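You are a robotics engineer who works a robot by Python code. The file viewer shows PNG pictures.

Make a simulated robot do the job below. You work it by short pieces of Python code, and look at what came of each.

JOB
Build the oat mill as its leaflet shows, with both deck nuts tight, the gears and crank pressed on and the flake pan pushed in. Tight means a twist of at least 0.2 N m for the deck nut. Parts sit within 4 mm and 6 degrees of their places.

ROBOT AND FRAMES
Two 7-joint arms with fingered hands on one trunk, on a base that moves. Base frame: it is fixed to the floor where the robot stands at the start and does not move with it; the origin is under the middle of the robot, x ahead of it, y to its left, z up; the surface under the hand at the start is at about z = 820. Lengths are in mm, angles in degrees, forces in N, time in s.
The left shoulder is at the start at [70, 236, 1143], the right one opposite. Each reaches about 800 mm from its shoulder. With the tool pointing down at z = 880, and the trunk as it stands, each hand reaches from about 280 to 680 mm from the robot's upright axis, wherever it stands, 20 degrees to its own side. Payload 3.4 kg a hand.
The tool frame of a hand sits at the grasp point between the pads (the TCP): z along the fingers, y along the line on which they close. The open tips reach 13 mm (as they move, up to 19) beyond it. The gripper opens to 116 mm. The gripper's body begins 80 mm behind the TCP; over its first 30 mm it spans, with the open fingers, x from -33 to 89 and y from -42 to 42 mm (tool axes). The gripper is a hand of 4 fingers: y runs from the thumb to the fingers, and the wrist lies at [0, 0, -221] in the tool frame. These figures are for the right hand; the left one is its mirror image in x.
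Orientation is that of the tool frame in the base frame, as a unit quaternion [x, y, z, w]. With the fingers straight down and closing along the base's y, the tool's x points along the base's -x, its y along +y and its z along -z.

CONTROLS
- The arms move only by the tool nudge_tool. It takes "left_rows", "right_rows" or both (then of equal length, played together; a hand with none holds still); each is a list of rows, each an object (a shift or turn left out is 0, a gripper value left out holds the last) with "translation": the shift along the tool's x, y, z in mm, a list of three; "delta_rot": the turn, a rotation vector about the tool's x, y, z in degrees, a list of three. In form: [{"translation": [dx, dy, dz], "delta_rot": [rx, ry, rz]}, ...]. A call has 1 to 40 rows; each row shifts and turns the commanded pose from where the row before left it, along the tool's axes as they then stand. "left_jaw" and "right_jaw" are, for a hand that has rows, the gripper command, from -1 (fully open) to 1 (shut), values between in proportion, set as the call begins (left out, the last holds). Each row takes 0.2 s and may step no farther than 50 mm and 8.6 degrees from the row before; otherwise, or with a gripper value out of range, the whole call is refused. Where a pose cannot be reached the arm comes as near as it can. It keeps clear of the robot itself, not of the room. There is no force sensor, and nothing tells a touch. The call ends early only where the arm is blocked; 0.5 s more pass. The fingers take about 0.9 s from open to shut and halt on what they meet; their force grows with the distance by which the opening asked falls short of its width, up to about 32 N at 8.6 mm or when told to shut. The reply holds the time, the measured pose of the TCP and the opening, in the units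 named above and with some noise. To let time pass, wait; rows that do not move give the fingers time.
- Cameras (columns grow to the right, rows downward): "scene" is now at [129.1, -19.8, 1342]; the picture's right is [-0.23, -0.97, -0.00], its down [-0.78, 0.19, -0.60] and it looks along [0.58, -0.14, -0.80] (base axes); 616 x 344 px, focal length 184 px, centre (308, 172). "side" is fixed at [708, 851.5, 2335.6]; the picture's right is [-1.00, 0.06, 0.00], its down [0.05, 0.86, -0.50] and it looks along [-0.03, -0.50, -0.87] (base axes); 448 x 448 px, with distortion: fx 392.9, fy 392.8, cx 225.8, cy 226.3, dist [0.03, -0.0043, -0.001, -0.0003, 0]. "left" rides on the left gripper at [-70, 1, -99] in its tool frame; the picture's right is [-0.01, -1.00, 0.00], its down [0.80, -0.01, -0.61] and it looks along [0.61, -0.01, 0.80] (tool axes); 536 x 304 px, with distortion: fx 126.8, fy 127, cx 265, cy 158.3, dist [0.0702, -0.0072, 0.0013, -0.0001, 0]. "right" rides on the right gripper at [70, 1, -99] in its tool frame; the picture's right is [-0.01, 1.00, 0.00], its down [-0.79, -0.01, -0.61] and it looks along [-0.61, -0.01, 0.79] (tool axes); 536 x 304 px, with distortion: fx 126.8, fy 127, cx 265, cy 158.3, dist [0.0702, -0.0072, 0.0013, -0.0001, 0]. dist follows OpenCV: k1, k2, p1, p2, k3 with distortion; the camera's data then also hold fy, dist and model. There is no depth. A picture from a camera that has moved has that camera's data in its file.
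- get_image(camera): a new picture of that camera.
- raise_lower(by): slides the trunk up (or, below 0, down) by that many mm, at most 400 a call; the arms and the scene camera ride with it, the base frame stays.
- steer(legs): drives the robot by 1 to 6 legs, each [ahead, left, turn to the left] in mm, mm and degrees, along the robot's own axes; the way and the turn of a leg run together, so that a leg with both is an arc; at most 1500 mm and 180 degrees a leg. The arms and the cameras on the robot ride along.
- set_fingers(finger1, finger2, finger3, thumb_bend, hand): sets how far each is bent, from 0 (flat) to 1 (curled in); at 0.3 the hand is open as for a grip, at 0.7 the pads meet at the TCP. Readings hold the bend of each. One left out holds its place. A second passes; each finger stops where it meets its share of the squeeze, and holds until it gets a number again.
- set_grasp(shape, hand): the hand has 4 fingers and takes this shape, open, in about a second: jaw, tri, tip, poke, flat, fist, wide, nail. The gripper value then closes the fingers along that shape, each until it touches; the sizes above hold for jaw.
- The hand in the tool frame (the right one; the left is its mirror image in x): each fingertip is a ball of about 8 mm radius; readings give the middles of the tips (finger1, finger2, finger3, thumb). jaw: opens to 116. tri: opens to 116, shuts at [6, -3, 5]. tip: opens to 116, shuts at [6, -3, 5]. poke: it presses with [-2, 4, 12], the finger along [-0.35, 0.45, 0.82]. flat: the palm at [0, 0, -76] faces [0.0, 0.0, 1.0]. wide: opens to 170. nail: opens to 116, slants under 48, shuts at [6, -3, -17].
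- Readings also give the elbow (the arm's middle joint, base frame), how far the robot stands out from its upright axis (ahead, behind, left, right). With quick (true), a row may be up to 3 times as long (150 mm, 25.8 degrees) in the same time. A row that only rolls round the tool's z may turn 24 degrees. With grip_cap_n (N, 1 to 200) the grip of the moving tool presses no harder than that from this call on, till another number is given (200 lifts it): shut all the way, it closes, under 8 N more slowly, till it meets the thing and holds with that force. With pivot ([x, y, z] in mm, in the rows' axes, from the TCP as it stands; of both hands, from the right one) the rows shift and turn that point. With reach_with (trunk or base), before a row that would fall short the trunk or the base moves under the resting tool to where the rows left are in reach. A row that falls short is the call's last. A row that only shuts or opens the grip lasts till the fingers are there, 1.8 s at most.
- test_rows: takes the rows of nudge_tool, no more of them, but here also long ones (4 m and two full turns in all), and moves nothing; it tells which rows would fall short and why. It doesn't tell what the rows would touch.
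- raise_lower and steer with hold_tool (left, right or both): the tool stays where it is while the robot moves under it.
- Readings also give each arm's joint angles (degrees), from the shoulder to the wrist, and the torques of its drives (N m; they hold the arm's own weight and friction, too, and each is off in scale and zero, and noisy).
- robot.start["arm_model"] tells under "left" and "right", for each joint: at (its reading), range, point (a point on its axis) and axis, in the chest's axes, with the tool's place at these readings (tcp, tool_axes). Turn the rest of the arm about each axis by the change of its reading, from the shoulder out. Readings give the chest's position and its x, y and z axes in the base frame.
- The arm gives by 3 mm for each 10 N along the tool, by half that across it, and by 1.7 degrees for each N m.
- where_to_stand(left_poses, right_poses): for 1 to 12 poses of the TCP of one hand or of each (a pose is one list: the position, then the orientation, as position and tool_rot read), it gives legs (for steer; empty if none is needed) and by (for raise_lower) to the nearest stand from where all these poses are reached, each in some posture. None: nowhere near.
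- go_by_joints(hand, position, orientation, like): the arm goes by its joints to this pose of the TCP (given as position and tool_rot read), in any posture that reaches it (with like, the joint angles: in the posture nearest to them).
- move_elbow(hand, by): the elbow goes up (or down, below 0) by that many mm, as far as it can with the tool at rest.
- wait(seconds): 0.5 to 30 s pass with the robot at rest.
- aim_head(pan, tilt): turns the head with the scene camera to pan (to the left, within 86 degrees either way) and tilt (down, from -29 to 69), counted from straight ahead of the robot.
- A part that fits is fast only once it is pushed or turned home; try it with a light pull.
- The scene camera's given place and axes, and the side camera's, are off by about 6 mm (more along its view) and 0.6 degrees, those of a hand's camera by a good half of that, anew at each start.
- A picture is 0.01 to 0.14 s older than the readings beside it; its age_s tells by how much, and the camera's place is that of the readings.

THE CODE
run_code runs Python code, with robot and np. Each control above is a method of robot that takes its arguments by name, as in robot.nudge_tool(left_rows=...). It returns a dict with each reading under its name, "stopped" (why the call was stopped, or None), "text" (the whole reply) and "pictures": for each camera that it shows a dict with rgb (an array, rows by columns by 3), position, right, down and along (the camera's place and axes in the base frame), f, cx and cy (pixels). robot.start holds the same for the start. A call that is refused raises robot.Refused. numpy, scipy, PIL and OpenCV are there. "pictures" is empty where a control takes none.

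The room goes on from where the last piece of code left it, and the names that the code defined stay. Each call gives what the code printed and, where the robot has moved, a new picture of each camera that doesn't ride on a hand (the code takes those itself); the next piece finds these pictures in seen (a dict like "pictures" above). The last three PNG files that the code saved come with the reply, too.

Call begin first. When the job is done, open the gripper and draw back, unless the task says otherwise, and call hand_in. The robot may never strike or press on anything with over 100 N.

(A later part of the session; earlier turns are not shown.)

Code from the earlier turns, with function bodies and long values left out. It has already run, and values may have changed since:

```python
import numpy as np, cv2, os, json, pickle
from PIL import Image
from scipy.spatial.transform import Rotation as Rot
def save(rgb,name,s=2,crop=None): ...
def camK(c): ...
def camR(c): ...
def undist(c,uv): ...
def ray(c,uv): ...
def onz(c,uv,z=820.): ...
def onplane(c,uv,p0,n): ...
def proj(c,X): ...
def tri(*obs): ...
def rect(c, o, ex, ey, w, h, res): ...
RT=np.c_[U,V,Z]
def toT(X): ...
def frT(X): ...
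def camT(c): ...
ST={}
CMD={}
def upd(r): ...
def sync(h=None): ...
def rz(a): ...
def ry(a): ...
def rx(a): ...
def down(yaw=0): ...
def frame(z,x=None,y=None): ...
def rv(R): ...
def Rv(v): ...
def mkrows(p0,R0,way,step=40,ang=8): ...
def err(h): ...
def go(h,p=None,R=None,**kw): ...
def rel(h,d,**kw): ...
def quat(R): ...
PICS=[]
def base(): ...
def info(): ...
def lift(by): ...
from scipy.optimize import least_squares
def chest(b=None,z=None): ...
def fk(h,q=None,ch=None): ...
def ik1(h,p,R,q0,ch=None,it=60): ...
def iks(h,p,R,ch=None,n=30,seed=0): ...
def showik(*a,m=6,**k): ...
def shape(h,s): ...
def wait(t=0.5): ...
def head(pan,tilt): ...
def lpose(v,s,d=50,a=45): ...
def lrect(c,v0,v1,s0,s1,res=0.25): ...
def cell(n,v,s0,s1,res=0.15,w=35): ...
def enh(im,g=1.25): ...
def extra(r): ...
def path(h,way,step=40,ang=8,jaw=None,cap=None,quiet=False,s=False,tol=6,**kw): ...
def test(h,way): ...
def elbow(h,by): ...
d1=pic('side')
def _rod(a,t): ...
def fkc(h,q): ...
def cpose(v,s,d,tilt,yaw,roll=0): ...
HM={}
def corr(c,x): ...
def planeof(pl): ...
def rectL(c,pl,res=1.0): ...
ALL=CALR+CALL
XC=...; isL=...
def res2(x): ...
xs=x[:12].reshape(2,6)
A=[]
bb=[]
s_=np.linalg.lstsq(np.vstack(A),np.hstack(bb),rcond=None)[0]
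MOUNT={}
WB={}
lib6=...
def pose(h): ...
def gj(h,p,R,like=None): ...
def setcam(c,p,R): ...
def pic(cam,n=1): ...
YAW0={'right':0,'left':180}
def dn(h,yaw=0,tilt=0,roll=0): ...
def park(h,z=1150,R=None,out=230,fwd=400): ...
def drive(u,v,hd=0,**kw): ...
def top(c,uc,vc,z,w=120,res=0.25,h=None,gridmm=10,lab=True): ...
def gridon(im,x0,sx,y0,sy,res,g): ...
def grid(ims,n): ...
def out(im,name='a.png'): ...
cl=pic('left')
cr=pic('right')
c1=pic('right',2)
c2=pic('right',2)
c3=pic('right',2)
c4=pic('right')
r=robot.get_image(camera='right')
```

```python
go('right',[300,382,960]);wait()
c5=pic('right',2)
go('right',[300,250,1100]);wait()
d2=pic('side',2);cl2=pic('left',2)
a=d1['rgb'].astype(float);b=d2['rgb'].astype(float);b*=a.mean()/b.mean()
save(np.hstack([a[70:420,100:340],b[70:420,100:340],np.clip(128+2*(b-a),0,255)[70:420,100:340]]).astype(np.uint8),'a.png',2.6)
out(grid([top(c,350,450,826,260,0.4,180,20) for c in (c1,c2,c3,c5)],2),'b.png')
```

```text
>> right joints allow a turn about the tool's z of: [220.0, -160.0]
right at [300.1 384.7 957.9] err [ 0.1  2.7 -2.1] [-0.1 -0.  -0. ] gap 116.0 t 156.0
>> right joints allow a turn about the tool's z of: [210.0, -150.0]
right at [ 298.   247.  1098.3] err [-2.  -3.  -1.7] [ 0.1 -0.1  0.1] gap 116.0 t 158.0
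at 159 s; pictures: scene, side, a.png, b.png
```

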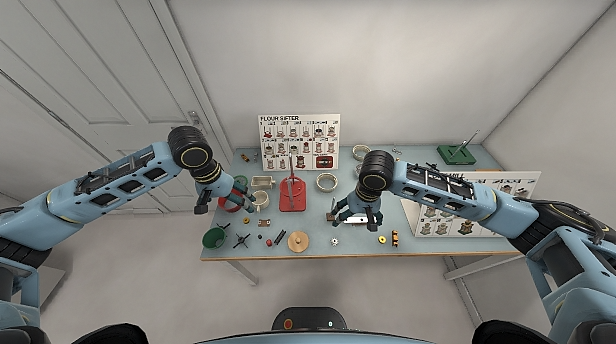

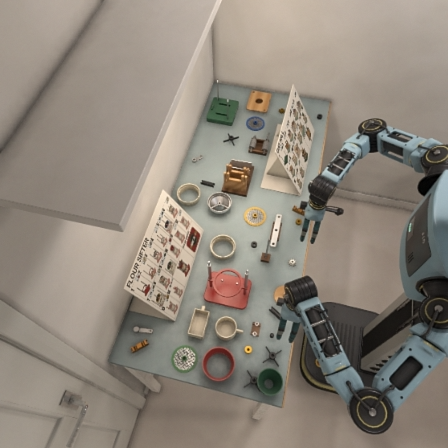

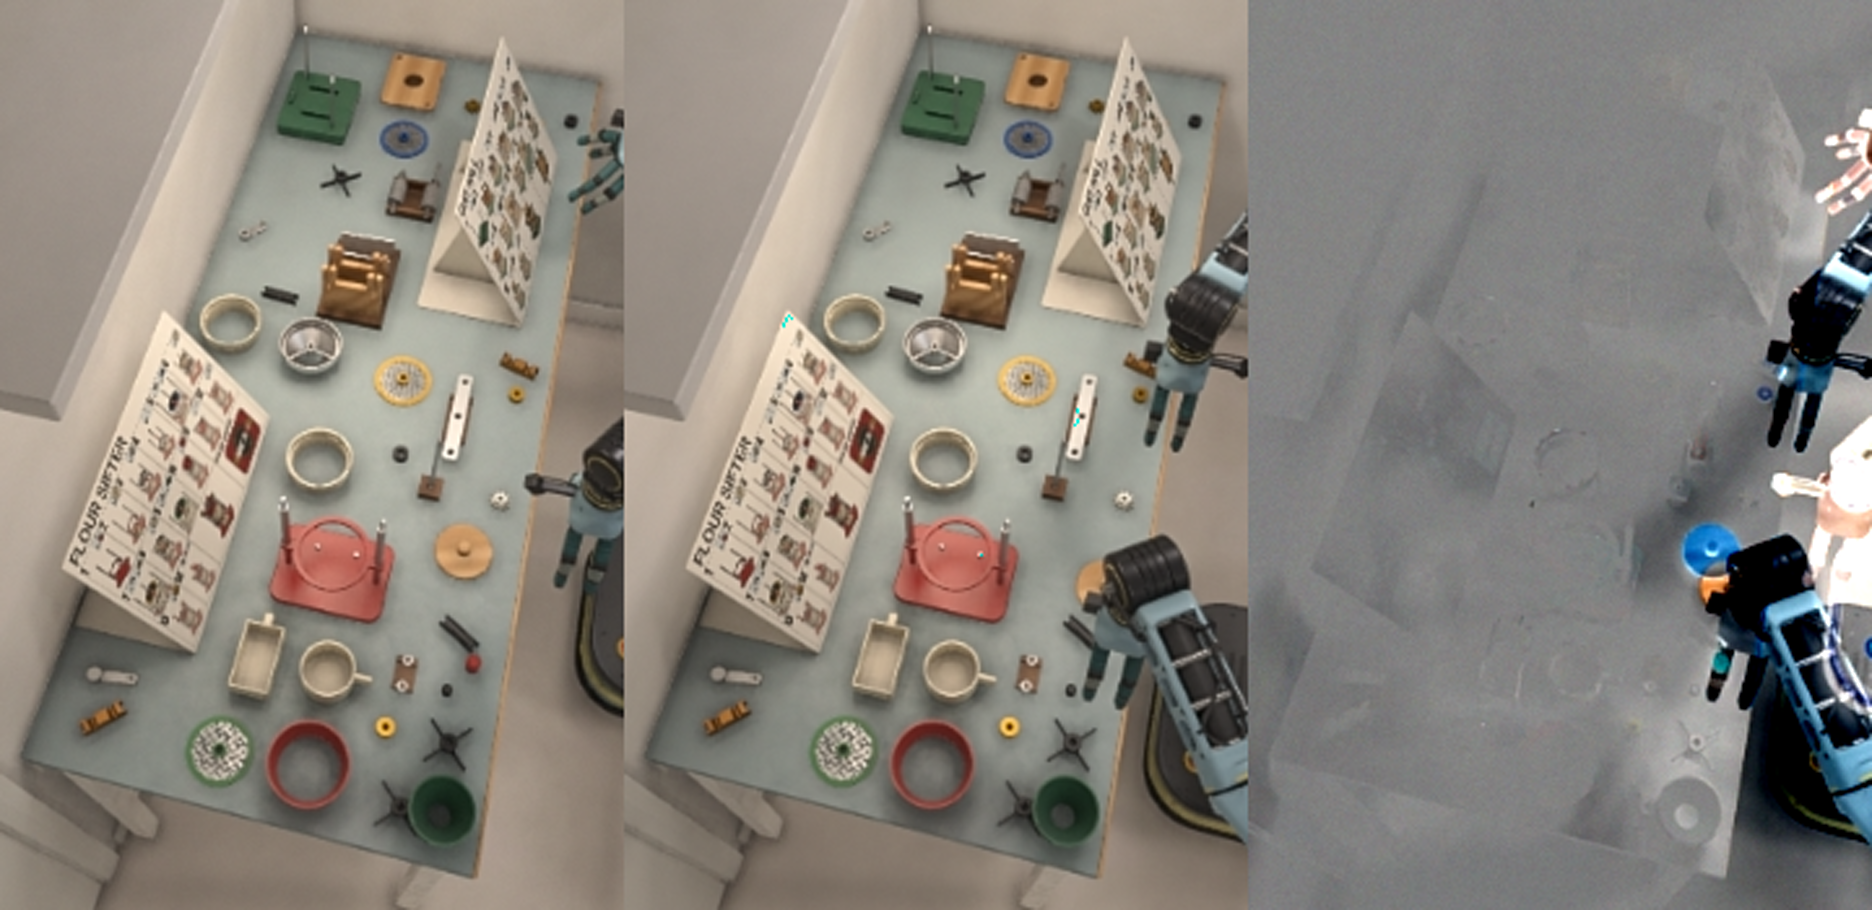

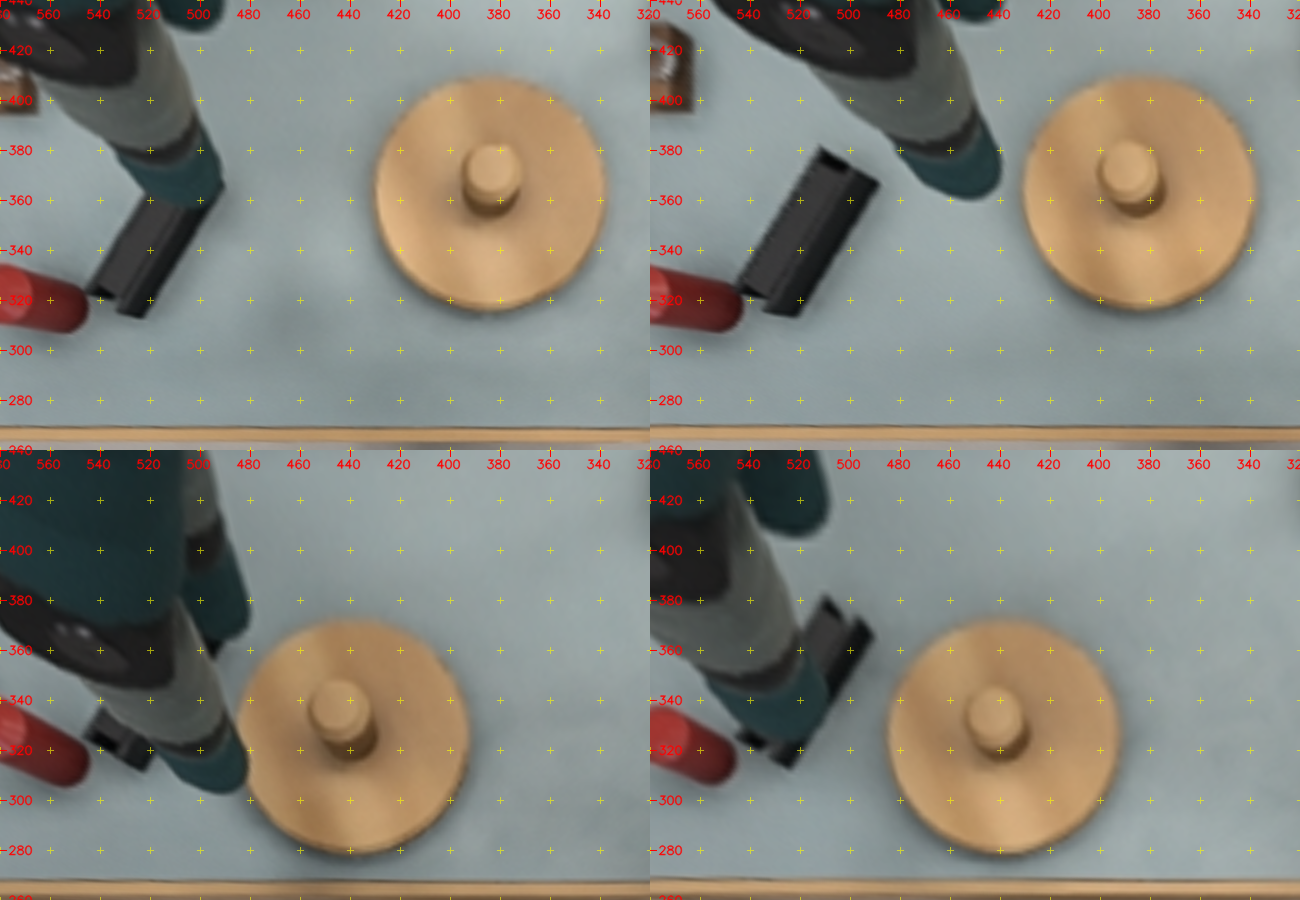

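```python
lib7 = r'''
from scipy.ndimage import map_coordinates
def prism(poly,z0,z1,t=(0,0,0),R=None,smooth=False,holes=(),edges='all',solid=True):
    return dict(loops=[np.array(poly,float)]+[np.array(h,float) for h in holes],z0=z0,z1=z1,t=np.array(t,float),R=np.eye(3) if R is None else R,smooth=smooth,edges=edges,solid=solid)
def circ(r,cx=0,cy=0,n=48):
    a=np.arange(n)*2*np.pi/n;return np.c_[cx+r*np.cos(a),cy+r*np.sin(a)]
def rectp(a,b,cx=0,cy=0): return np.array([[-a,-b],[a,-b],[a,b],[-a,b]],float)+[cx,cy]
def rrect(a,b,r,cx=0,cy=0,n=6):
    P=[]
    for k,(sx,sy) in enumerate([(1,1),(-1,1),(-1,-1),(1,-1)]):
        for t in np.linspace(k*np.pi/2,(k+1)*np.pi/2,n): P.append([cx+sx*(a-r)+r*np.cos(t),cy+sy*(b-r)+r*np.sin(t)])
    return np.array(P)
def cyl(r,z0,z1,cx=0,cy=0,**k): return prism(circ(r,cx,cy),z0,z1,smooth=True,**k)
def box(a,b,z0,z1,cx=0,cy=0,**k): return prism(rectp(a,b,cx,cy),z0,z1,**k)
def ring(r,z,cx=0,cy=0,**k): return prism(circ(r,cx,cy),z,z,smooth=True,edges='top',solid=False,**k)
def outline(poly,z,**k): return prism(poly,z,z,smooth=True,edges='top',solid=False,**k)
def place(S,t,R=None):
    R=np.eye(3) if R is None else R;o=[]
    for s in S:
        d=dict(s);d['t']=np.array(t,float)+R@s['t'];d['R']=R@s['R'];o.append(d)
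    return o
def noedge(S): return [dict(s,edges='none') for s in S]
def verts(S):
    o=[]
    for s in S:
        for L in s['loops']:
            for z in (s['z0'],s['z1']): o.append(np.c_[L,np.full(len(L),z)]@s['R'].T+s['t'])
    return np.vstack(o)
def edgelist(S,cp):
    E=[];k=0
    for s in S:
        cl=(cp-s['t'])@s['R']
        for L in s['loops']:
            n=len(L);e=s['edges']
            if e!='none':
                if e in('all','bot','botside','caps'): E+=[(k+i,k+(i+1)%n) for i in range(n)]
                if e in('all','top','topside','caps'): E+=[(k+n+i,k+n+(i+1)%n) for i in range(n)]
                if e in('all','side','topside','botside') and s['z1']>s['z0']:
                    d=np.roll(L,-1,0)-L;f=(d[:,0]*(cl[1]-L[:,1])-d[:,1]*(cl[0]-L[:,0]))>0
                    dn_=d/(np.linalg.norm(d,axis=1)[:,None]+1e-9);sharp=(dn_*np.roll(dn_,1,0)).sum(1)<0.85
                    for i in range(n):
                        if sharp[i] or f[i]!=f[i-1]: E.append((k+i,k+n+i))
            k+=2*n
    return np.array(E,int).reshape(-1,2)
def inpoly(P,loops):
    ins=np.zeros(len(P),bool)
    for L in loops:
        A=L;B=np.roll(L,-1,0)
        c=((A[:,1][None]>P[:,1:2])!=(B[:,1][None]>P[:,1:2]))&(P[:,0:1]<(B[:,0]-A[:,0])[None]*(P[:,1:2]-A[:,1][None])/((B[:,1]-A[:,1])[None]+1e-12)+A[:,0][None])
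        ins^=(c.sum(1)%2==1)
    return ins
def visible(S,cp,X,eps=0.7):
    vis=np.ones(len(X),bool);L=np.linalg.norm(X-cp,axis=1)
    for s in S:
        if not s['solid']: continue
        a=(cp-s['t'])@s['R'];b=(X-s['t'])@s['R'];d=b-a;dz=np.where(np.abs(d[:,2])<1e-9,1e-9,d[:,2])
        ta=(s['z0']+0.05-a[2])/dz;tb=(s['z1']-0.05-a[2])/dz
        t0=np.maximum(np.minimum(ta,tb),0);t1=np.minimum(np.maximum(ta,tb),1-eps/L)
        i=np.where((t1>t0)&vis)[0]
        if not len(i): continue
        P0=a[:2]+d[i,:2]*t0[i,None];P1=a[:2]+d[i,:2]*t1[i,None]
        hit=inpoly((P0+P1)/2,s['loops']);r=P1-P0
        for Lp in s['loops']:
            A=Lp;e=np.roll(Lp,-1,0)-Lp
            den=r[:,0:1]*e[:,1][None]-r[:,1:2]*e[:,0][None];den=np.where(np.abs(den)<1e-12,1e-12,den)
            qx=A[:,0][None]-P0[:,0:1];qy=A[:,1][None]-P0[:,1:2]
            t=(qx*e[:,1][None]-qy*e[:,0][None])/den;u=(qx*r[:,1:2]-qy*r[:,0:1])/den
            hit|=((t>0)&(t<1)&(u>=0)&(u<=1)).any(1)
        vis[i[hit]]=False
    return vis
def samples(S,c,sp=1.5):
    cp=np.array(c['position']);Vv=verts(S);E=edgelist(S,cp);I=[];T=[]
    for i,j in E:
        n=max(1,int(np.linalg.norm(Vv[i]-Vv[j])/sp));I+=[(i,j)]*n;T+=list((np.arange(n)+0.5)/n)
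    I=np.array(I,int).reshape(-1,2);T=np.array(T)
    X=Vv[I[:,0]]*(1-T[:,None])+Vv[I[:,1]]*T[:,None]
    uv=proj(c,X);H,W=c['rgb'].shape[:2]
    ok=visible(S,cp,X)&np.isfinite(uv).all(1)
    uv=np.nan_to_num(uv,nan=-10);ok&=(uv[:,0]>3)&(uv[:,0]<W-4)&(uv[:,1]>3)&(uv[:,1]<H-4)
    return I[ok],T[ok],X[ok],uv[ok]
def handmask(c):
    if 'mask' in c: return c['mask']
    a=c['rgb'].astype(float);a=cv2.GaussianBlur(a,(0,0),0.8);r,g,b=a[...,0],a[...,1],a[...,2]
    m=((b>1.32*r+3)&(g>1.25*r+3)&(g<1.3*b)&(r<90)).astype(np.uint8)
    m=cv2.morphologyEx(m,cv2.MORPH_OPEN,np.ones((3,3),np.uint8))
    m=cv2.dilate(m,np.ones((7,7),np.uint8))
    if c.get('name') in HM and 'tips' in c and np.abs(np.abs(c['tips'][:,1])-66).max()<3: m|=HM[c['name']]
    c['mask']=m;return m
def fit(model,P,free,cams,rad=(4,2.5,1.5,1.5),thr=4,prior=None,sp=1.5,quiet=False):
    P=dict(P);x=np.array([P[k] for k in free],float);x00=x.copy()
    sg=np.array([(prior or {}).get(k,5.0) for k in free])
    def mk(x): return model(dict(P,**dict(zip(free,x))))
    for r in rad:
        S=mk(x);Vv=verts(S);D_=[]
        for c in cams:
            I,T,X,uv=samples(S,c,sp)
            if not len(I): continue
            m=handmask(c)[uv[:,1].round().astype(int),uv[:,0].round().astype(int)]==0
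            I,T,X,uv=I[m],T[m],X[m],uv[m]
            if not len(I): continue
            d=Vv[I[:,1]]-Vv[I[:,0]];d/=np.linalg.norm(d,axis=1)[:,None]+1e-9
            tg=proj(c,X+d*0.3)-uv;tl=np.linalg.norm(tg,axis=1);tg/=tl[:,None]+1e-9;nn=np.c_[-tg[:,1],tg[:,0]]
            if 'flt' not in c: c['flt']=cv2.GaussianBlur(c['rgb'].astype(np.float32),(0,0),0.5)
            s=np.arange(-r-0.75,r+0.76,0.25);pr=0
            for o in(-1,0,1):
                Q=uv[:,None,:]+nn[:,None,:]*s[None,:,None]+tg[:,None,:]*o
                pr=pr+np.stack([map_coordinates(c['flt'][...,k],[Q[...,1],Q[...,0]],order=1,mode='nearest') for k in range(3)],-1)/3
            g=np.linalg.norm(pr[:,4:]-pr[:,:-4],axis=2)/np.sqrt(3);g=(g[:,:-2]+g[:,1:-1]*2+g[:,2:])/4;s2=s[3:-3]
            pk=np.zeros_like(g,bool);pk[:,1:-1]=(g[:,1:-1]>=g[:,:-2])&(g[:,1:-1]>g[:,2:])
            sc=g*pk*np.exp(-0.5*(s2/(0.7*r))**2)[None];j=sc.argmax(1);ii=np.arange(len(j));ok=(sc[ii,j]>0)&(g[ii,j]>thr)
            j=np.clip(j,1,g.shape[1]-2);a,b,cc=g[ii,j-1],g[ii,j],g[ii,j+1];off=s2[j]+0.25*np.clip((a-cc)/(2*(a-2*b+cc)-1e-9),-0.5,0.5)
            w=np.sqrt(np.minimum(b/20,1)*np.minimum(tl/0.3*sp,1.5))
            D_.append((c,I[ok],T[ok],(uv+nn*off[:,None])[ok],nn[ok],w[ok]))
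        def res(x):
            Vv=verts(mk(x));o=[]
            for c,I,T,tgt,nn,w in D_:
                if len(I): o.append(np.nan_to_num(((proj(c,Vv[I[:,0]]*(1-T[:,None])+Vv[I[:,1]]*T[:,None])-tgt)*nn).sum(1))*w)
            return np.r_[np.hstack(o),(x-x00)/sg]
        sol=least_squares(res,x,loss='cauchy',f_scale=max(0.35,r/5),diff_step=None,x_scale=1.0,max_nfev=15);x=sol.x
    P.update(zip(free,[float(a) for a in x]))
    if not quiet:
        try: sd=np.sqrt(np.diag(np.linalg.inv(sol.jac.T@sol.jac)))
        except Exception: sd=np.zeros(len(x))
        print('fit',' '.join('%s=%.1f(%.1f)'%(k,P[k],s) for k,s in zip(free,sd)),'n',len(sol.fun),'med',np.median(np.abs(sol.fun)).round(2))
    return P
def vcam(c,X,half,px=500,up=(0,0,1)):
    a=np.array(X,float)-c['position'];dist=np.linalg.norm(a);a/=dist;up=np.array(up,float)
    if abs(a@up)>0.97: up=np.array([1.,0,0])
    r=np.cross(a,up);r/=np.linalg.norm(r);d=np.cross(a,r)
    hx,hy=(half,half) if np.isscalar(half) else half
    f=px/2*dist/hx;H=int(px*hy/hx)
    v=dict(position=c['position'],right=r,down=d,along=a,f=f,cx=px/2,cy=H/2)
    res=dist/f
    v['rgb']=rect(c,np.array(X,float)-r*res*px/2-d*res*H/2,r,d,res*(px-0.5),res*(H-0.5),res)
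    return v
def draw(v,S,col=(255,0,255),sp=2.0,rad=1):
    im=v['rgb'].copy()
    for k,s in enumerate(S if S and isinstance(S[0],list) else [S]):
        if not s: continue
        I,T,X,uv=samples(s,v,sp)
        cc=[col,(0,255,0),(0,255,255),(255,255,0)][k%4]
        for p in uv: cv2.circle(im,(int(p[0]*8),int(p[1]*8)),rad*8,cc,-1,cv2.LINE_AA,3)
    return im
VC=[]
def show(cams,X,half,S=None,px=500,n=3,name='a.png',up=(0,0,1),g=1.0,sp=2.0,both=False):
    global VC
    VC=[vcam(c,X,half,px,up) for c in cams];ims=[]
    for v in VC:
        if g!=1: v['rgb']=(255*(v['rgb']/255.)**(1/g)).astype(np.uint8)
        ims.append(draw(v,S,sp=sp) if S else v['rgb'])
    if both: ims=[v['rgb'] for v in VC]+ims;n=len(VC)
    out(grid(ims,n),name);VC.append((n,ims[0].shape[1],ims[0].shape[0]))
def vp(x,y):
    n,W,H=VC[-1];k=(int(y//H)*n+int(x//W))%(len(VC)-1);return VC[k],(x%W,y%H)
def meas(h):
    return pic(h)['tcp']
'''
open('lib7.py','w').write(lib7); exec(lib7)
def LID(P): return place([cyl(P['r'],P['z0'],P['z1']),cyl(P['rk'],P['z1'],P['zk'])],(P['u'],P['v'],0))
Pl=fit(LID,dict(u=363,v=384,r=46,z0=823,z1=829,rk=10,zk=848),['u','v','r','z0','z1','rk','zk'],[c1,c2,cr,cl])
Pl2=fit(LID,dict(Pl,u=326,v=438),['u','v','r','z0','z1','rk','zk'],[c3,c5,cl2])
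show([c1,c2,cl],(363,384,830),60,LID(Pl),name='a.png')
show([c3,c5,cl2],(326,438,830),60,LID(Pl2),name='b.png')
```

```text
fit u=362.1(0.2) v=383.8(0.1) r=44.6(0.1) z0=830.4(0.5) z1=830.4(0.5) rk=10.9(0.2) zk=845.2(0.9) n 1495 med 0.15
fit u=323.6(0.2) v=437.7(0.1) r=44.4(0.1) z0=831.6(0.5) z1=831.6(0.5) rk=10.7(0.2) zk=846.9(0.8) n 1091 med 0.12
at 159 s; pictures: a.png, b.png
```

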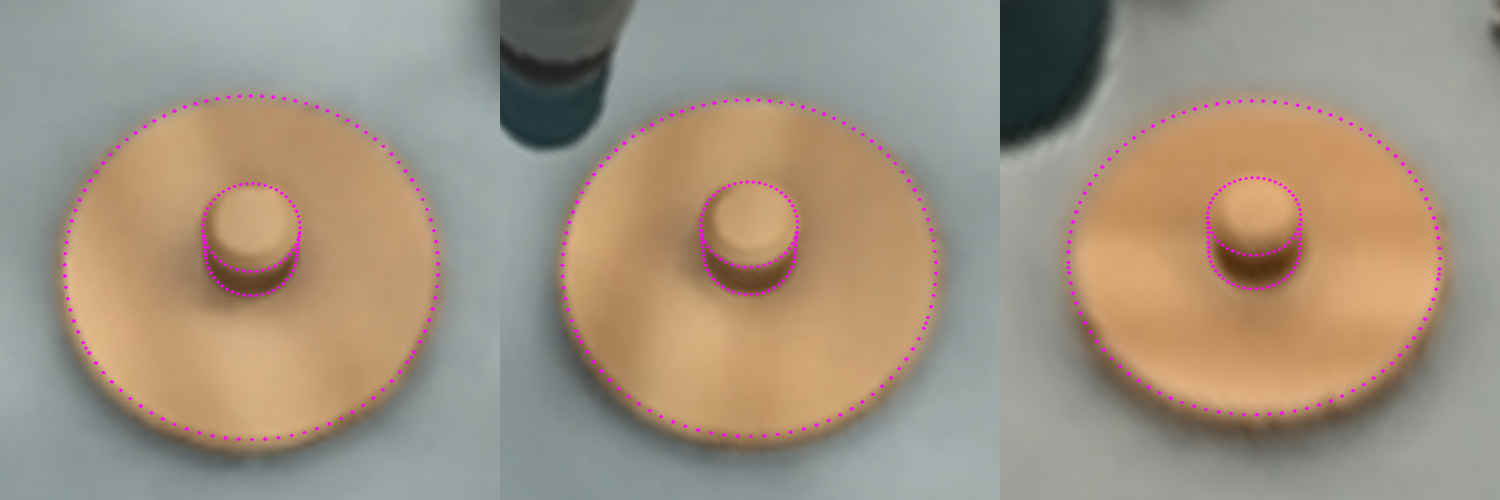

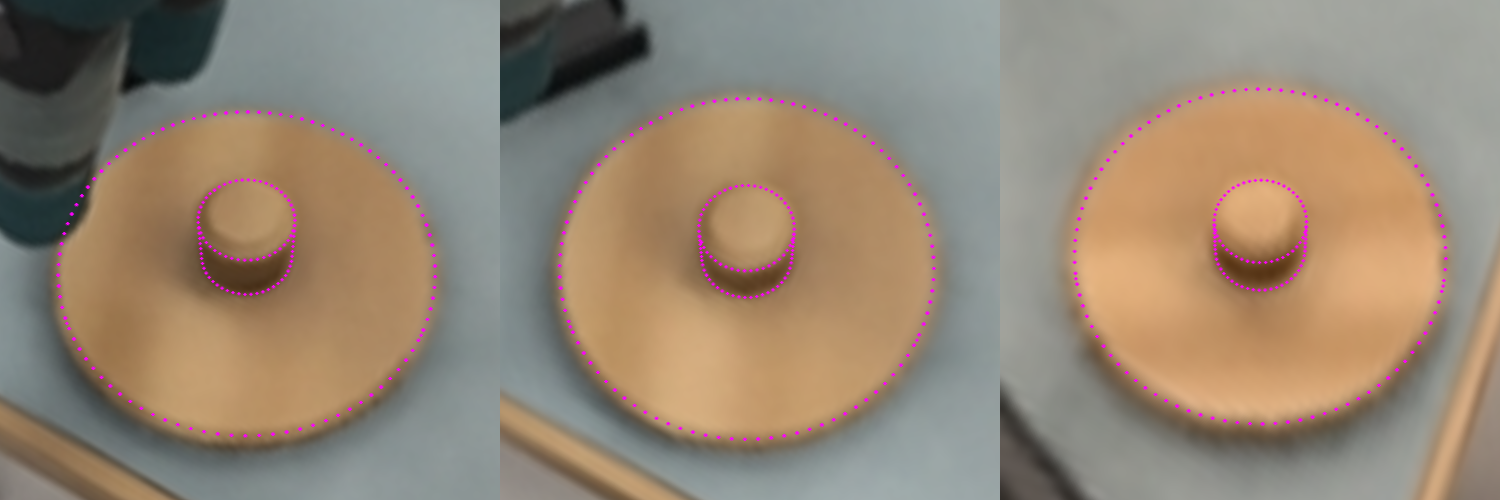

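```python
def jaw(h,val,cap=None,n=1,quiet=False):
    a={h+'_rows':[{'translation':[0,0,0]}]*n,h+'_jaw':float(val)}
    if cap is not None:a['grip_cap_n']=cap
    r=upd(robot.nudge_tool(**a))
    if not quiet: print(h,'jaw',round(val,2),'gap',ST[h+'_finger_gap'],'bend',ST[h+'_bend'],'tips',ST[h+'_fingertips'])
    return r
ims=[]
for s in('jaw','tri','tip','nail'):
    shape('right',s);print(s)
    for j in(-1,-0.3,0.3,0.65,1):
        jaw('right',j)
        if j in(0.3,1): ims.append(pic('right')['rgb'][40:270,110:420])
save(grid(ims,4),'a.png',1.5)
shape('right','jaw');print(ST['right_finger_gap'])
```

```text
jaw
right jaw -1 gap 116.0 bend [0.29, 0.3, 0.3, 0.3] tips [[19.0, 65.7, 4.2], [-18.7, 65.0, 5.4], [-18.4, -65.7, 5.1], [18.9, -66.2, 4.9]]
right jaw -0.3 gap 76.1 bend [0.45, 0.45, 0.45, 0.44] tips [[19.6, 45.7, 5.1], [-18.9, 45.0, 5.6], [-18.7, -45.3, 5.1], [19.3, -44.1, 5.8]]
right jaw 0.3 gap 39.0 bend [0.56, 0.57, 0.56, 0.56] tips [[19.1, 28.9, 5.4], [-19.3, 27.7, 5.1], [-19.1, -27.8, 5.9], [18.7, -29.4, 4.8]]
right jaw 0.65 gap 19.4 bend [0.64, 0.65, 0.65, 0.63] tips [[18.9, 16.8, 3.9], [-19.1, 15.7, 3.9], [-18.9, -16.1, 3.9], [19.1, -16.2, 4.2]]
right jaw 1 gap 0.1 bend [0.7, 0.71, 0.71, 0.7] tips [[19.5, 6.8, 5.1], [-18.7, 5.3, 5.0], [-18.9, -6.1, 4.7], [18.6, -4.3, 5.0]]
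tri
right jaw -1 gap 115.1 bend [0.31, 0.3, 0.3, 0.3] tips [[18.5, 65.1, 4.4], [-18.3, 66.1, 5.3], [-19.5, -65.7, 5.0], [18.5, -65.9, 5.8]]
right jaw -0.3 gap 75.7 bend [0.44, 0.44, 0.44, 0.44] tips [[19.5, 44.6, 5.9], [-19.5, 46.4, 5.5], [-19.4, -44.8, 5.5], [19.0, -45.5, 5.0]]
right jaw 0.3 gap 39.2 bend [0.57, 0.57, 0.57, 0.56] tips [[19.8, 27.8, 5.0], [-19.2, 27.0, 4.4], [-18.2, -26.4, 4.9], [18.8, -27.7, 5.4]]
right jaw 0.65 gap 20.8 bend [0.63, 0.63, 0.63, 0.63] tips [[19.5, 18.4, 3.6], [-19.3, 17.5, 5.3], [-19.0, -17.6, 4.5], [19.5, -17.9, 4.1]]
right jaw 1 gap 0.0 bend [0.72, 0.72, 0.72, 0.73] tips [[19.0, 4.8, 4.2], [-18.8, 4.8, 3.9], [-19.7, -5.2, 3.9], [19.0, -4.8, 3.2]]
tip
right jaw -1 gap 116.1 bend [0.3, 0.3, 0.31, 0.3] tips [[19.4, 66.0, 5.4], [-19.6, 65.1, 4.9], [-18.9, -65.0, 4.5], [19.0, -65.9, 4.8]]
right jaw -0.3 gap 76.3 bend [0.44, 0.44, 0.44, 0.44] tips [[19.6, 44.7, 4.6], [-18.9, 45.6, 4.7], [-19.1, -45.4, 4.7], [19.2, -46.3, 5.3]]
right jaw 0.3 gap 39.3 bend [0.56, 0.56, 0.56, 0.56] tips [[18.8, 27.3, 5.0], [-19.5, 27.2, 4.9], [-19.5, -28.8, 5.3], [18.8, -28.0, 4.6]]
right jaw 0.65 gap 19.7 bend [0.64, 0.64, 0.64, 0.63] tips [[19.4, 17.7, 4.3], [-19.4, 17.4, 4.3], [-18.2, -16.1, 4.3], [18.7, -16.5, 4.4]]
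right jaw 1 gap 0.0 bend [0.71, 0.72, 0.71, 0.73] tips [[18.9, 5.5, 3.7], [-19.8, 4.6, 4.4], [-19.1, -5.5, 4.0], [18.9, -4.1, 2.7]]
nail
right jaw -1 gap 114.7 bend [0.3, 0.3, 0.3, 0.31] tips [[19.1, 65.1, 4.8], [-19.3, 66.2, 4.1], [-18.5, -65.9, 3.7], [19.2, -66.0, 4.1]]
right jaw -0.3 gap 72.0 bend [0.48, 0.48, 0.48, 0.46] tips [[18.9, 40.3, 4.6], [-18.1, 39.7, 4.9], [-18.9, -40.8, 4.9], [19.1, -41.8, 4.9]]
right jaw 0.3 gap 40.7 bend [0.6, 0.6, 0.6, 0.48] tips [[19.3, 26.1, -15.1], [-19.3, 26.0, -15.8], [-18.3, -26.3, -14.8], [18.8, -25.7, -16.2]]
right jaw 0.65 gap 19.6 bend [0.69, 0.68, 0.69, 0.48] tips [[19.1, 18.2, -18.6], [-19.2, 17.9, -17.3], [-18.6, -17.6, -18.5], [19.2, -17.9, -18.2]]
right jaw 1 gap 0.2 bend [0.77, 0.77, 0.77, 0.56] tips [[19.0, 5.0, -17.9], [-19.1, 5.0, -19.2], [-19.5, -5.2, -19.6], [18.6, -4.3, -19.2]]
113.2
at 189 s; pictures: scene, side, a.png
```

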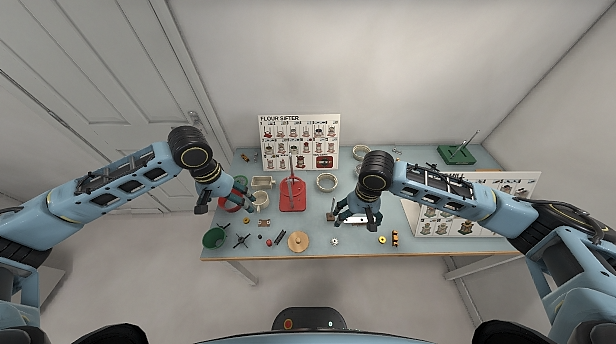

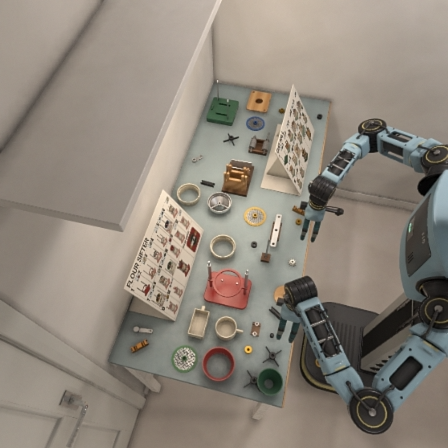

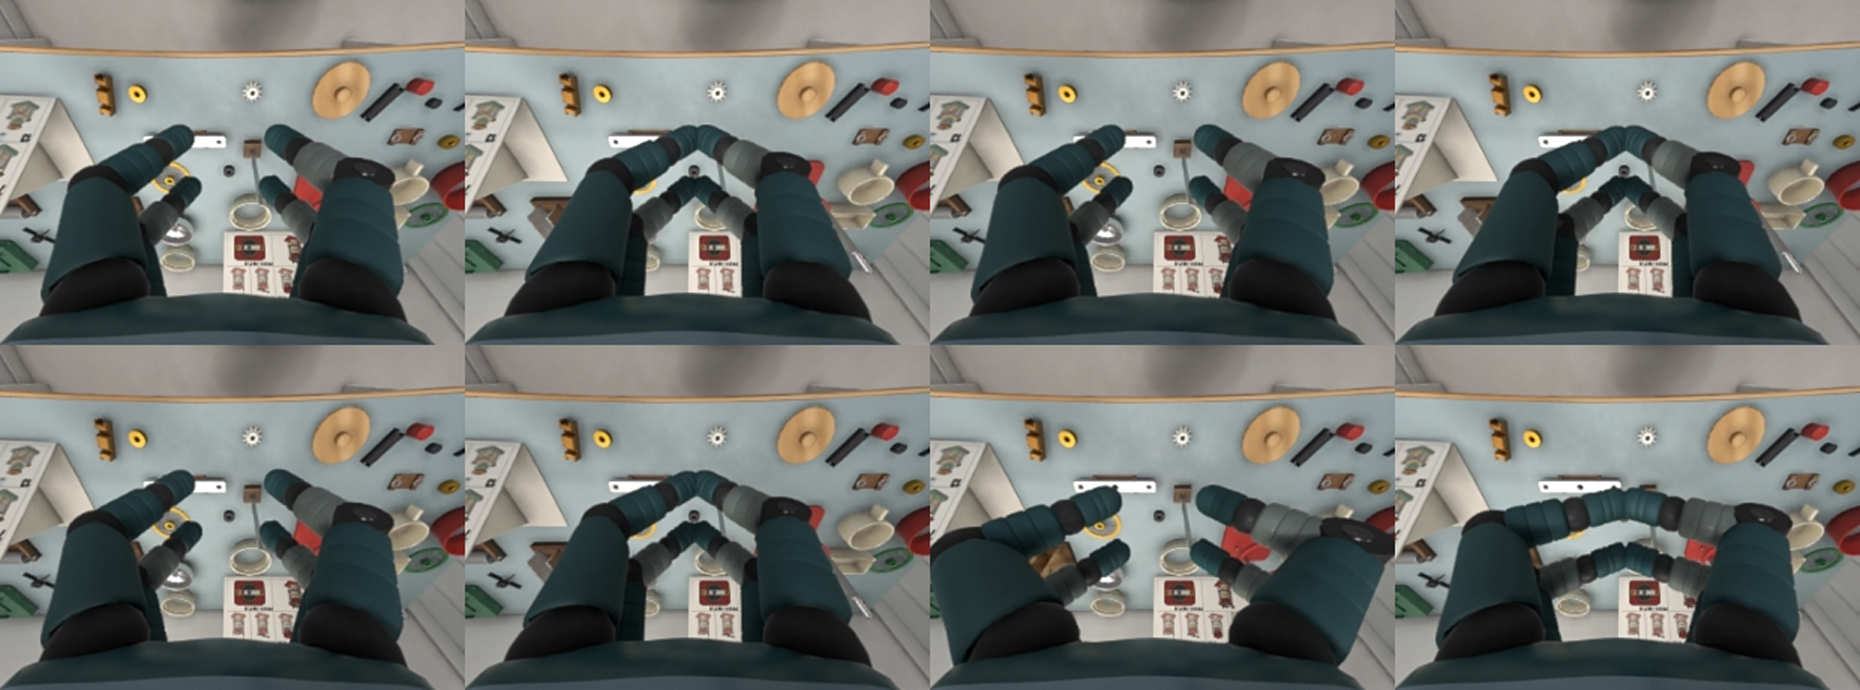

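```python
def path(h,way,step=40,ang=8,jaw=None,cap=None,quiet=True,s=False,tol=7,**kw):
    if s: sync(h)
    rows,poses=mkrows(*CMD[h],way,step,ang)
    for i in range(0,len(rows),40):
        a={h+'_rows':rows[i:i+40]}
        if jaw is not None: a[h+'_jaw']=float(jaw)
        if cap is not None: a['grip_cap_n']=cap
        r=upd(robot.nudge_tool(**a,**kw))
        CMD[h]=poses[min(i+40,len(rows))-1]
        x='\n'.join(l for l in extra(r).split('\n') if 'allow a turn' not in l); e=err(h)
        if x: print('>>',x)
        if r.get('stopped') or 'short' in x or 'out of reach' in x or np.linalg.norm(e[0])>tol:
            print('pose',pose(h)[0],'aim',CMD[h][0],'err',e[0],e[1],'q',ST[h+'_joint angles']); sync(h); raise RuntimeError('stopped or short')
    if not quiet: print(h,'at',pose(h)[0],'err',e[0],e[1],'gap',ST[h+'_finger_gap'],'t',ST['clock'])
    return r
def jv(gap): return 1-2*gap/116.
path('right',[([342,438,1050],None),([342,438,890],None)],jaw=jv(45));wait()
c0=pic('right');P0=fit(LID,Pl2,['u','v'],[c0]);print(c0['tcp'][0])
def truepos(c,model,P,keys=('u','v')):
    def m(Q): return place(model(P),(Q['dx'],Q['dy'],Q['dz']))
    Q=fit(m,dict(dx=0,dy=0,dz=0),['dx','dy','dz'],[c],quiet=True)
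    return c['tcp'][0]-np.array([Q['dx'],Q['dy'],Q['dz']])
np.set_printoptions(precision=2,suppress=True,linewidth=160)
t0=truepos(c0,LID,P0);cm0=CMD['right'][0].copy()
for d in [(1,0,0)]*3+[(-1,0,0)]*3+[(0,1,0)]*3+[(0,-1,0)]*3+[(0,0,1)]*3+[(0,0,-1)]*3:
    rel('right',d);a=pose('right')[0];wait();c=pic('right')
    print(CMD['right'][0]-cm0,'vis',truepos(c,LID,P0)-t0,'meas',c['tcp'][0]-t0,'read',pose('right')[0]-t0,'nowait',a-t0,ST['right_joint torques'][:4])
```

```text
fit u=323.1(0.1) v=438.6(0.2) n 331 med 0.32
[342.  442.6 887.4]
[1. 0. 0.] vis [ 1.19 -1.24  0.58] meas [ 0.58 -1.08  2.  ] read [ 0.36 -1.59  2.33] nowait [ 0.3  -1.72  2.23] [10.61, -4.35, 2.94, 2.64]
[2. 0. 0.] vis [ 2.16 -1.64  0.58] meas [ 2.44 -1.23  2.22] read [ 3.41 -0.96  2.43] nowait [ 3.56 -1.44  2.23] [10.67, -4.23, 2.93, 2.72]
[3. 0. 0.] vis [ 3.6  -3.48  1.04] meas [ 3.16 -3.11  2.81] read [ 2.86 -2.91  2.03] nowait [ 2.74 -2.84  1.93] [10.56, -4.28, 3.12, 2.73]
[2. 0. 0.] vis [ 2.25 -3.23  1.55] meas [ 3.54 -3.41  3.86] read [ 3.44 -2.42  3.63] nowait [ 3.57 -2.48  3.63] [10.78, -4.16, 3.15, 2.86]
[1. 0. 0.] vis [ 1.52 -3.14  1.62] meas [ 0.42 -3.19  3.1 ] read [ 0.08 -3.04  3.53] nowait [ 0.24 -2.88  3.63] [10.76, -4.18, 3.03, 2.71]
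[0. 0. 0.] vis [-0.36 -3.94  2.11] meas [-0.09 -4.3   4.06] read [-0.61 -4.19  4.63] nowait [-0.64 -4.1   4.73] [10.49, -3.9, 3.06, 2.51]
[0. 1. 0.] vis [-0.13 -2.89  2.07] meas [-1.07 -2.98  3.67] read [-0.33 -3.06  3.43] nowait [-0.4  -3.19  3.33] [10.56, -4.03, 3.24, 2.55]
[0. 2. 0.] vis [-0.31 -2.14  1.67] meas [-1.05 -1.92  4.47] read [-0.94 -1.78  4.13] nowait [-1.41 -1.62  3.73] [10.75, -4.06, 2.91, 2.64]
[0. 3. 0.] vis [-0.36 -2.13  1.66] meas [-1.06 -1.87  4.47] read [-0.94 -1.78  4.13] nowait [-0.94 -1.78  4.13] [10.71, -4.06, 3.18, 2.56]
[0. 2. 0.] vis [-0.13 -2.48  2.21] meas [-0.78 -2.1   5.12] read [-0.62 -1.79  5.03] nowait [-0.69 -2.23  4.83] [10.74, -4.12, 3.05, 2.64]
[0. 1. 0.] vis [-0.   -3.78  1.68] meas [-0.83 -3.64  3.33] read [-1.04 -3.49  3.53] nowait [-0.97 -3.36  3.73] [10.71, -4.12, 3.1, 2.59]
[0. 0. 0.] vis [ 0.17 -4.81  1.95] meas [-0.7  -4.21  3.35] read [-0.51 -3.85  4.13] nowait [-0.66 -3.69  4.13] [10.75, -4.12, 3.24, 2.67]
[0. 0. 1.] vis [-0.64 -4.51  3.14] meas [-0.25 -4.67  5.71] read [-0.02 -4.74  6.43] nowait [-0.09 -4.87  6.23] [10.74, -4.37, 3.11, 2.73]
[0. 0. 2.] vis [-0.39 -4.56  3.93] meas [-1.37 -5.03  6.19] read [-1.29 -4.72  6.23] nowait [-1.38 -4.75  6.13] [10.7, -4.15, 3.13, 2.55]
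[0. 0. 3.] vis [-0.15 -4.62  5.6 ] meas [-0.27 -4.81  7.74] read [-0.37 -4.96  7.43] nowait [-0.5  -4.89  7.33] [10.74, -4.19, 3.18, 2.66]
[0. 0. 2.] vis [ 0.16 -4.43  3.99] meas [-0.25 -4.79  6.45] read [-0.31 -4.83  6.63] nowait [-0.28 -4.93  6.83] [10.9, -3.83, 3.16, 2.62]
[0. 0. 1.] vis [ 0.32 -5.28  2.88] meas [-0.04 -5.72  6.25] read [-0.38 -5.27  6.13] nowait [-0.31 -5.15  6.33] [10.8, -4.07, 3.01, 2.67]
[0. 0. 0.] vis [ 0.46 -5.09  2.23] meas [-0.53 -4.55  5.25] read [-0.85 -5.11  4.93] nowait [-0.79 -4.98  5.03] [10.81, -3.71, 3.06, 2.62]
at 212 s; pictures: scene, side
```

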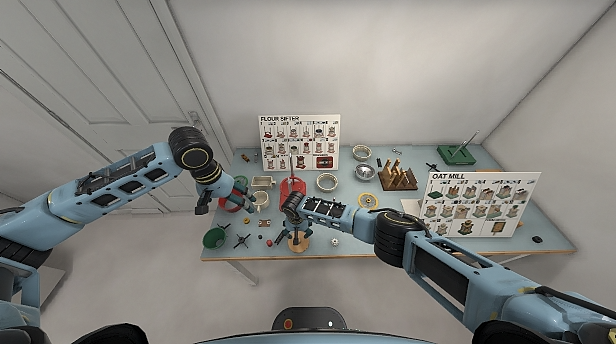

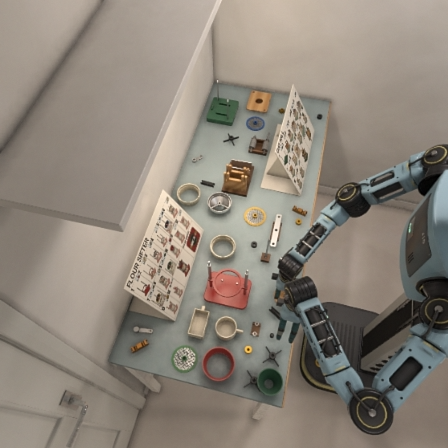

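```python
def hold(h,n=1,**kw): return upd(robot.nudge_tool(**{h+'_rows':[{'translation':[0,0,0]}]*n},**kw))
for trial in range(3):
    go('right',[330,330,1000]);print('far',err('right')[0])
    if trial==0:
        go('right',[342,438,890]);print('back',err('right')[0],toT(ST['right_elbow']))
        for i in range(4): hold('right');print(' hold1',err('right')[0],toT(ST['right_elbow']))
    elif trial==1:
        go('right',[342,438,890]);print('back',err('right')[0])
        for i in range(3): hold('right',5);print(' hold5',err('right')[0],toT(ST['right_elbow']))
    else:
        path('right',[([342,438,900],None)]+[([342,438,900-2*i],None) for i in range(1,6)]);print('slow end',err('right')[0])
        for i in range(3): hold('right',2);print(' hold2',err('right')[0])
print(ST['clock'])
```

```text
far [ 0.8   1.92 -1.39]
back [-1.84 -2.38 -1.19] [ 181.48  207.76 1238.4 ]
 hold1 [-1.9  -1.87 -1.39] [ 182.    207.08 1236.1 ]
 hold1 [-1.82 -2.47 -1.39] [ 184.49  206.49 1238.2 ]
 hold1 [-1.78 -2.25 -1.39] [ 184.49  206.49 1238.2 ]
 hold1 [-1.78 -2.25 -1.39] [ 184.49  206.49 1238.2 ]
far [-1.81  1.22 -2.29]
back [ 0.41  2.51 -2.89]
 hold5 [ 0.48  2.63 -3.09] [ 182.43  213.49 1238.2 ]
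 hold5 [ 0.48  2.63 -3.09] [ 182.43  213.49 1238.2 ]
 hold5 [ 0.48  2.63 -3.09] [ 182.43  213.49 1238.2 ]
far [ 0.9  -2.45 -0.89]
slow end [-1.3   2.29  0.71]
 hold2 [-1.17  2.54  0.61]
 hold2 [-1.11  2.35  0.61]
 hold2 [-1.11  2.35  0.61]
227.2
at 227 s; pictures: scene, side
```

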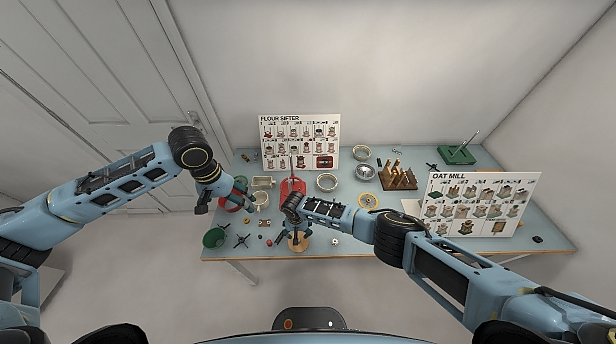

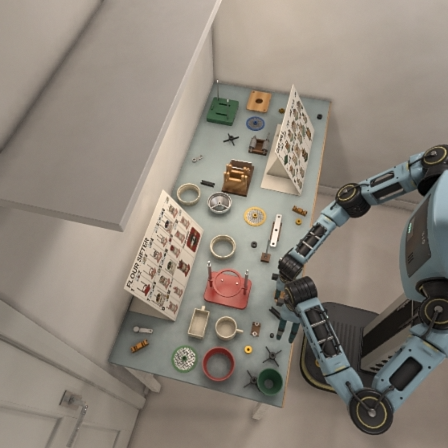

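```python
def E(h='right'):
    m=meas(h);return m[0]-CMD[h][0]
for rep in range(2):
    go('right',[342,438,960]);print('top',E())
    for i in range(7):
        rel('right',(0,0,-10),step=5 if rep else 10);print(CMD['right'][0][2],E(),toT(ST['right_elbow']),ST['chest position'])
for i in range(6):
    rel('right',(0,0,2));print(CMD['right'][0][2],E())
for i in range(8):
    rel('right',(0,0,-2));print(CMD['right'][0][2],E())
```

```text
top [ 2.08  0.69 -1.32]
950.0 [ 0.12  0.84 -1.95] [ 199.61  180.29 1252.4 ] [41.6, 406.3, 1420.5]
940.0 [ 0.16 -0.08 -1.41] [ 197.66  184.92 1247.8 ] [41.6, 406.2, 1420.5]
930.0 [ 0.26 -0.43  0.17] [ 195.02  188.71 1246.4 ] [41.6, 406.3, 1420.5]
920.0 [ 0.75 -0.16 -0.52] [ 193.95  191.83 1244.9 ] [41.6, 406.3, 1420.5]
910.0 [ 0.94 -0.07  0.71] [ 187.79  195.16 1240.5 ] [41.7, 406.4, 1420.5]
900.0 [ 1.78  0.58 -0.71] [ 184.84  205.34 1240.8 ] [41.7, 406.6, 1420.5]
890.0 [1.54 1.13 1.26] [ 183.52  209.96 1237.2 ] [41.7, 406.5, 1420.5]
top [ 2.1   0.09 -0.34]
950.0 [-0.51 -0.61 -1.38] [ 199.35  177.07 1252.2 ] [41.6, 406.2, 1420.7]
940.0 [-0.92 -0.72 -1.23] [ 197.29  181.04 1250.4 ] [41.5, 406.2, 1420.7]
930.0 [-0.61  0.21 -0.7 ] [ 192.93  187.01 1243.9 ] [41.6, 406.2, 1420.7]
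920.0 [-0.19  1.18 -0.53] [ 192.67  191.23 1243.9 ] [41.6, 406.2, 1420.7]
910.0 [-1.11 -0.18 -0.55] [ 188.85  197.48 1244.2 ] [41.5, 406.1, 1420.7]
900.0 [-1.53 -0.82 -1.27] [ 184.38  204.47 1238.2 ] [41.6, 406.3, 1420.7]
890.0 [-1.1  -0.98 -0.54] [ 182.77  208.99 1239.4 ] [41.6, 406.3, 1420.7]
892.0 [-0.88 -0.47 -1.  ]
894.0 [-1.44 -0.01 -2.27]
896.0 [-1.07  0.22 -1.11]
898.0 [-1.25 -0.03 -0.78]
900.0 [-1.12  0.51 -1.66]
902.0 [-1.77 -0.7  -0.77]
900.0 [-0.62  0.03 -1.27]
898.0 [ 0.25  0.34 -0.52]
896.0 [-0.5  -0.21 -0.72]
894.0 [-0.56 -0.24 -0.62]
892.0 [-0.47  0.2  -0.56]
890.0 [-1.21  1.13 -0.92]
888.0 [-0.76  0.53 -0.13]
886.0 [-0.97  0.35 -0.35]
at 248 s; pictures: scene, side
```

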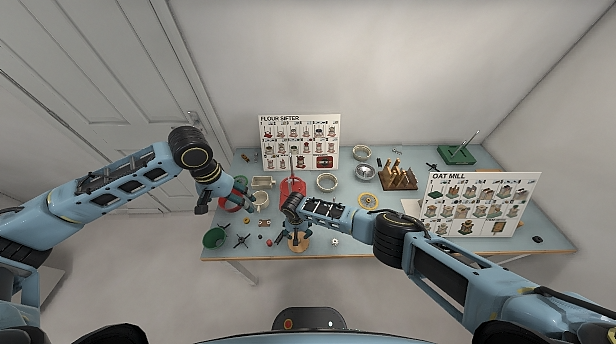

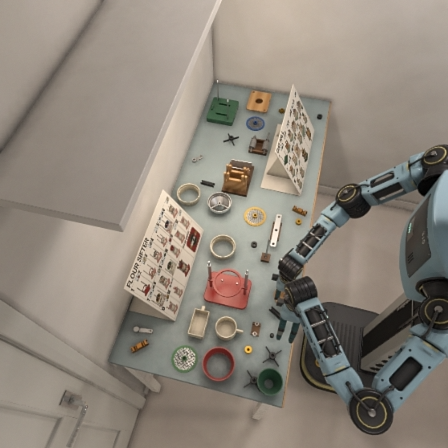

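```python
lib8 = r'''
def path(h,way,step=40,ang=8,jaw=None,cap=None,quiet=True,s=False,tol=7,**kw):
    if s: sync(h)
    rows,poses=mkrows(*CMD[h],way,step,ang)
    for i in range(0,len(rows),40):
        a={h+'_rows':rows[i:i+40]}
        if jaw is not None: a[h+'_jaw']=float(jaw)
        if cap is not None: a['grip_cap_n']=cap
        r=upd(robot.nudge_tool(**a,**kw))
        CMD[h]=poses[min(i+40,len(rows))-1]
        x='\n'.join(l for l in extra(r).split('\n') if 'allow a turn' not in l); e=err(h)
        if x: print('>>',x)
        if r.get('stopped') or 'short' in x or 'out of reach' in x or np.linalg.norm(e[0])>tol:
            print('pose',pose(h)[0],'aim',CMD[h][0],'err',e[0],e[1],'q',ST[h+'_joint angles'])
            if r.get('stopped') or x: sync(h)
            raise RuntimeError('stopped or short')
    if not quiet: print(h,'at',pose(h)[0],'err',e[0],e[1],'gap',ST[h+'_finger_gap'],'t',ST['clock'])
    return r
def jv(gap): return float(np.clip(1-2*gap/116.,-1,1))
def jaw(h,val,cap=None,n=1,quiet=False):
    a={h+'_rows':[{'translation':[0,0,0]}]*n,h+'_jaw':float(val)}
    if cap is not None:a['grip_cap_n']=cap
    r=upd(robot.nudge_tool(**a))
    if not quiet: print(h,'jaw',round(val,2),'gap',ST[h+'_finger_gap'],'tips',ST[h+'_fingertips'])
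    return r
def hold(h,n=1,**kw): return upd(robot.nudge_tool(**{h+'_rows':[{'translation':[0,0,0]}]*n},**kw))
def servo(h,p,R=None,tol=0.6,it=4,quiet=False,mask=(1,1,1)):
    p=np.array(p,float)
    for i in range(it+1):
        m=meas(h);e=(p-m[0])*mask;er=rv(R@m[1].T) if R is not None else np.zeros(3)
        if i==it or (np.linalg.norm(e)<tol and np.linalg.norm(er)<0.35): break
        g=1.0 if np.linalg.norm(e)>2.5 else 0.75
        go(h,CMD[h][0]+g*e,Rv(er*(1 if np.linalg.norm(er)>1 else 0.6))@CMD[h][1],step=10,tol=12)
    if not quiet: print('servo',h,m[0],'e',e,er,'n',i)
    return m
def tau(h,n=1):
    T=[np.array(ST[h+'_joint torques'])]
    for i in range(n-1): wait(0.5);T.append(np.array(ST[h+'_joint torques']))
    return np.mean(T,0)
TAU0={}
def zero(h,n=3): TAU0[h]=tau(h,n)
def force(h,n=1,at=None):
    # force of the surroundings on the hand, as a point force at the TCP (or at)
    d=tau(h,n)-TAU0[h];p,R,pts,axs=fk(h);p=p if at is None else p+(np.array(at)-pose(h)[0])
    J=np.cross(axs,p-pts)/1000;w=1/np.array([0.25,0.25,0.2,0.15,0.08,0.08,0.08])
    return -np.linalg.lstsq(J*w[:,None],d*w,rcond=None)[0]
'''
open('lib8.py','w').write(lib8); exec(lib8)
np.set_printoptions(precision=1,suppress=True,linewidth=160)
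c=pic('right');P0=fit(LID,P0,['u','v'],[c])
R=dn('right');tgt=np.array([P0['u']+19,P0['v'],847])
go('right',tgt+[0,0,14],R);servo('right',tgt+[0,0,14],R);zero('right')
rel('right',(0,0,-14),step=5);servo('right',tgt,R);print('F',force('right',2))
ca=pic('right');fit(LID,P0,['u','v'],[ca])
jaw('right',1,cap=15,n=3);cb=pic('right');print('F',force('right',2))
rel('right',(0,0,25),step=8);cc=pic('right');print(ST['right_finger_gap'],ST['right_fingertips'])
save(grid([c['rgb'][40:250,120:420] for c in(ca,cb,cc)],3),'a.png',2)
```

```text
fit u=322.8(0.1) v=438.4(0.2) n 324 med 0.28
servo right [342.  438.5 859.5] e [-0.2 -0.1  1.5] [ 0.1 -0.  -0.1] n 4
servo right [342.4 438.8 846.4] e [-0.7 -0.3  0.6] [-0.3  0.1 -0.1] n 4
F [ 0.3  0.1 -0.3]
fit u=322.6(0.1) v=438.1(0.2) n 299 med 0.47
right jaw 1 gap 12.7 tips [[19.0, 16.1, 3.8], [-18.9, 5.7, 3.7], [-19.2, -4.7, 3.9], [19.3, -15.4, 4.0]]
F [ 0.5 -0.1 -0. ]
12.7 [[19.0, 16.1, 3.8], [-18.9, 5.7, 3.7], [-19.2, -4.7, 3.9], [19.3, -15.4, 4.0]]
at 259 s; pictures: scene, side, a.png
```

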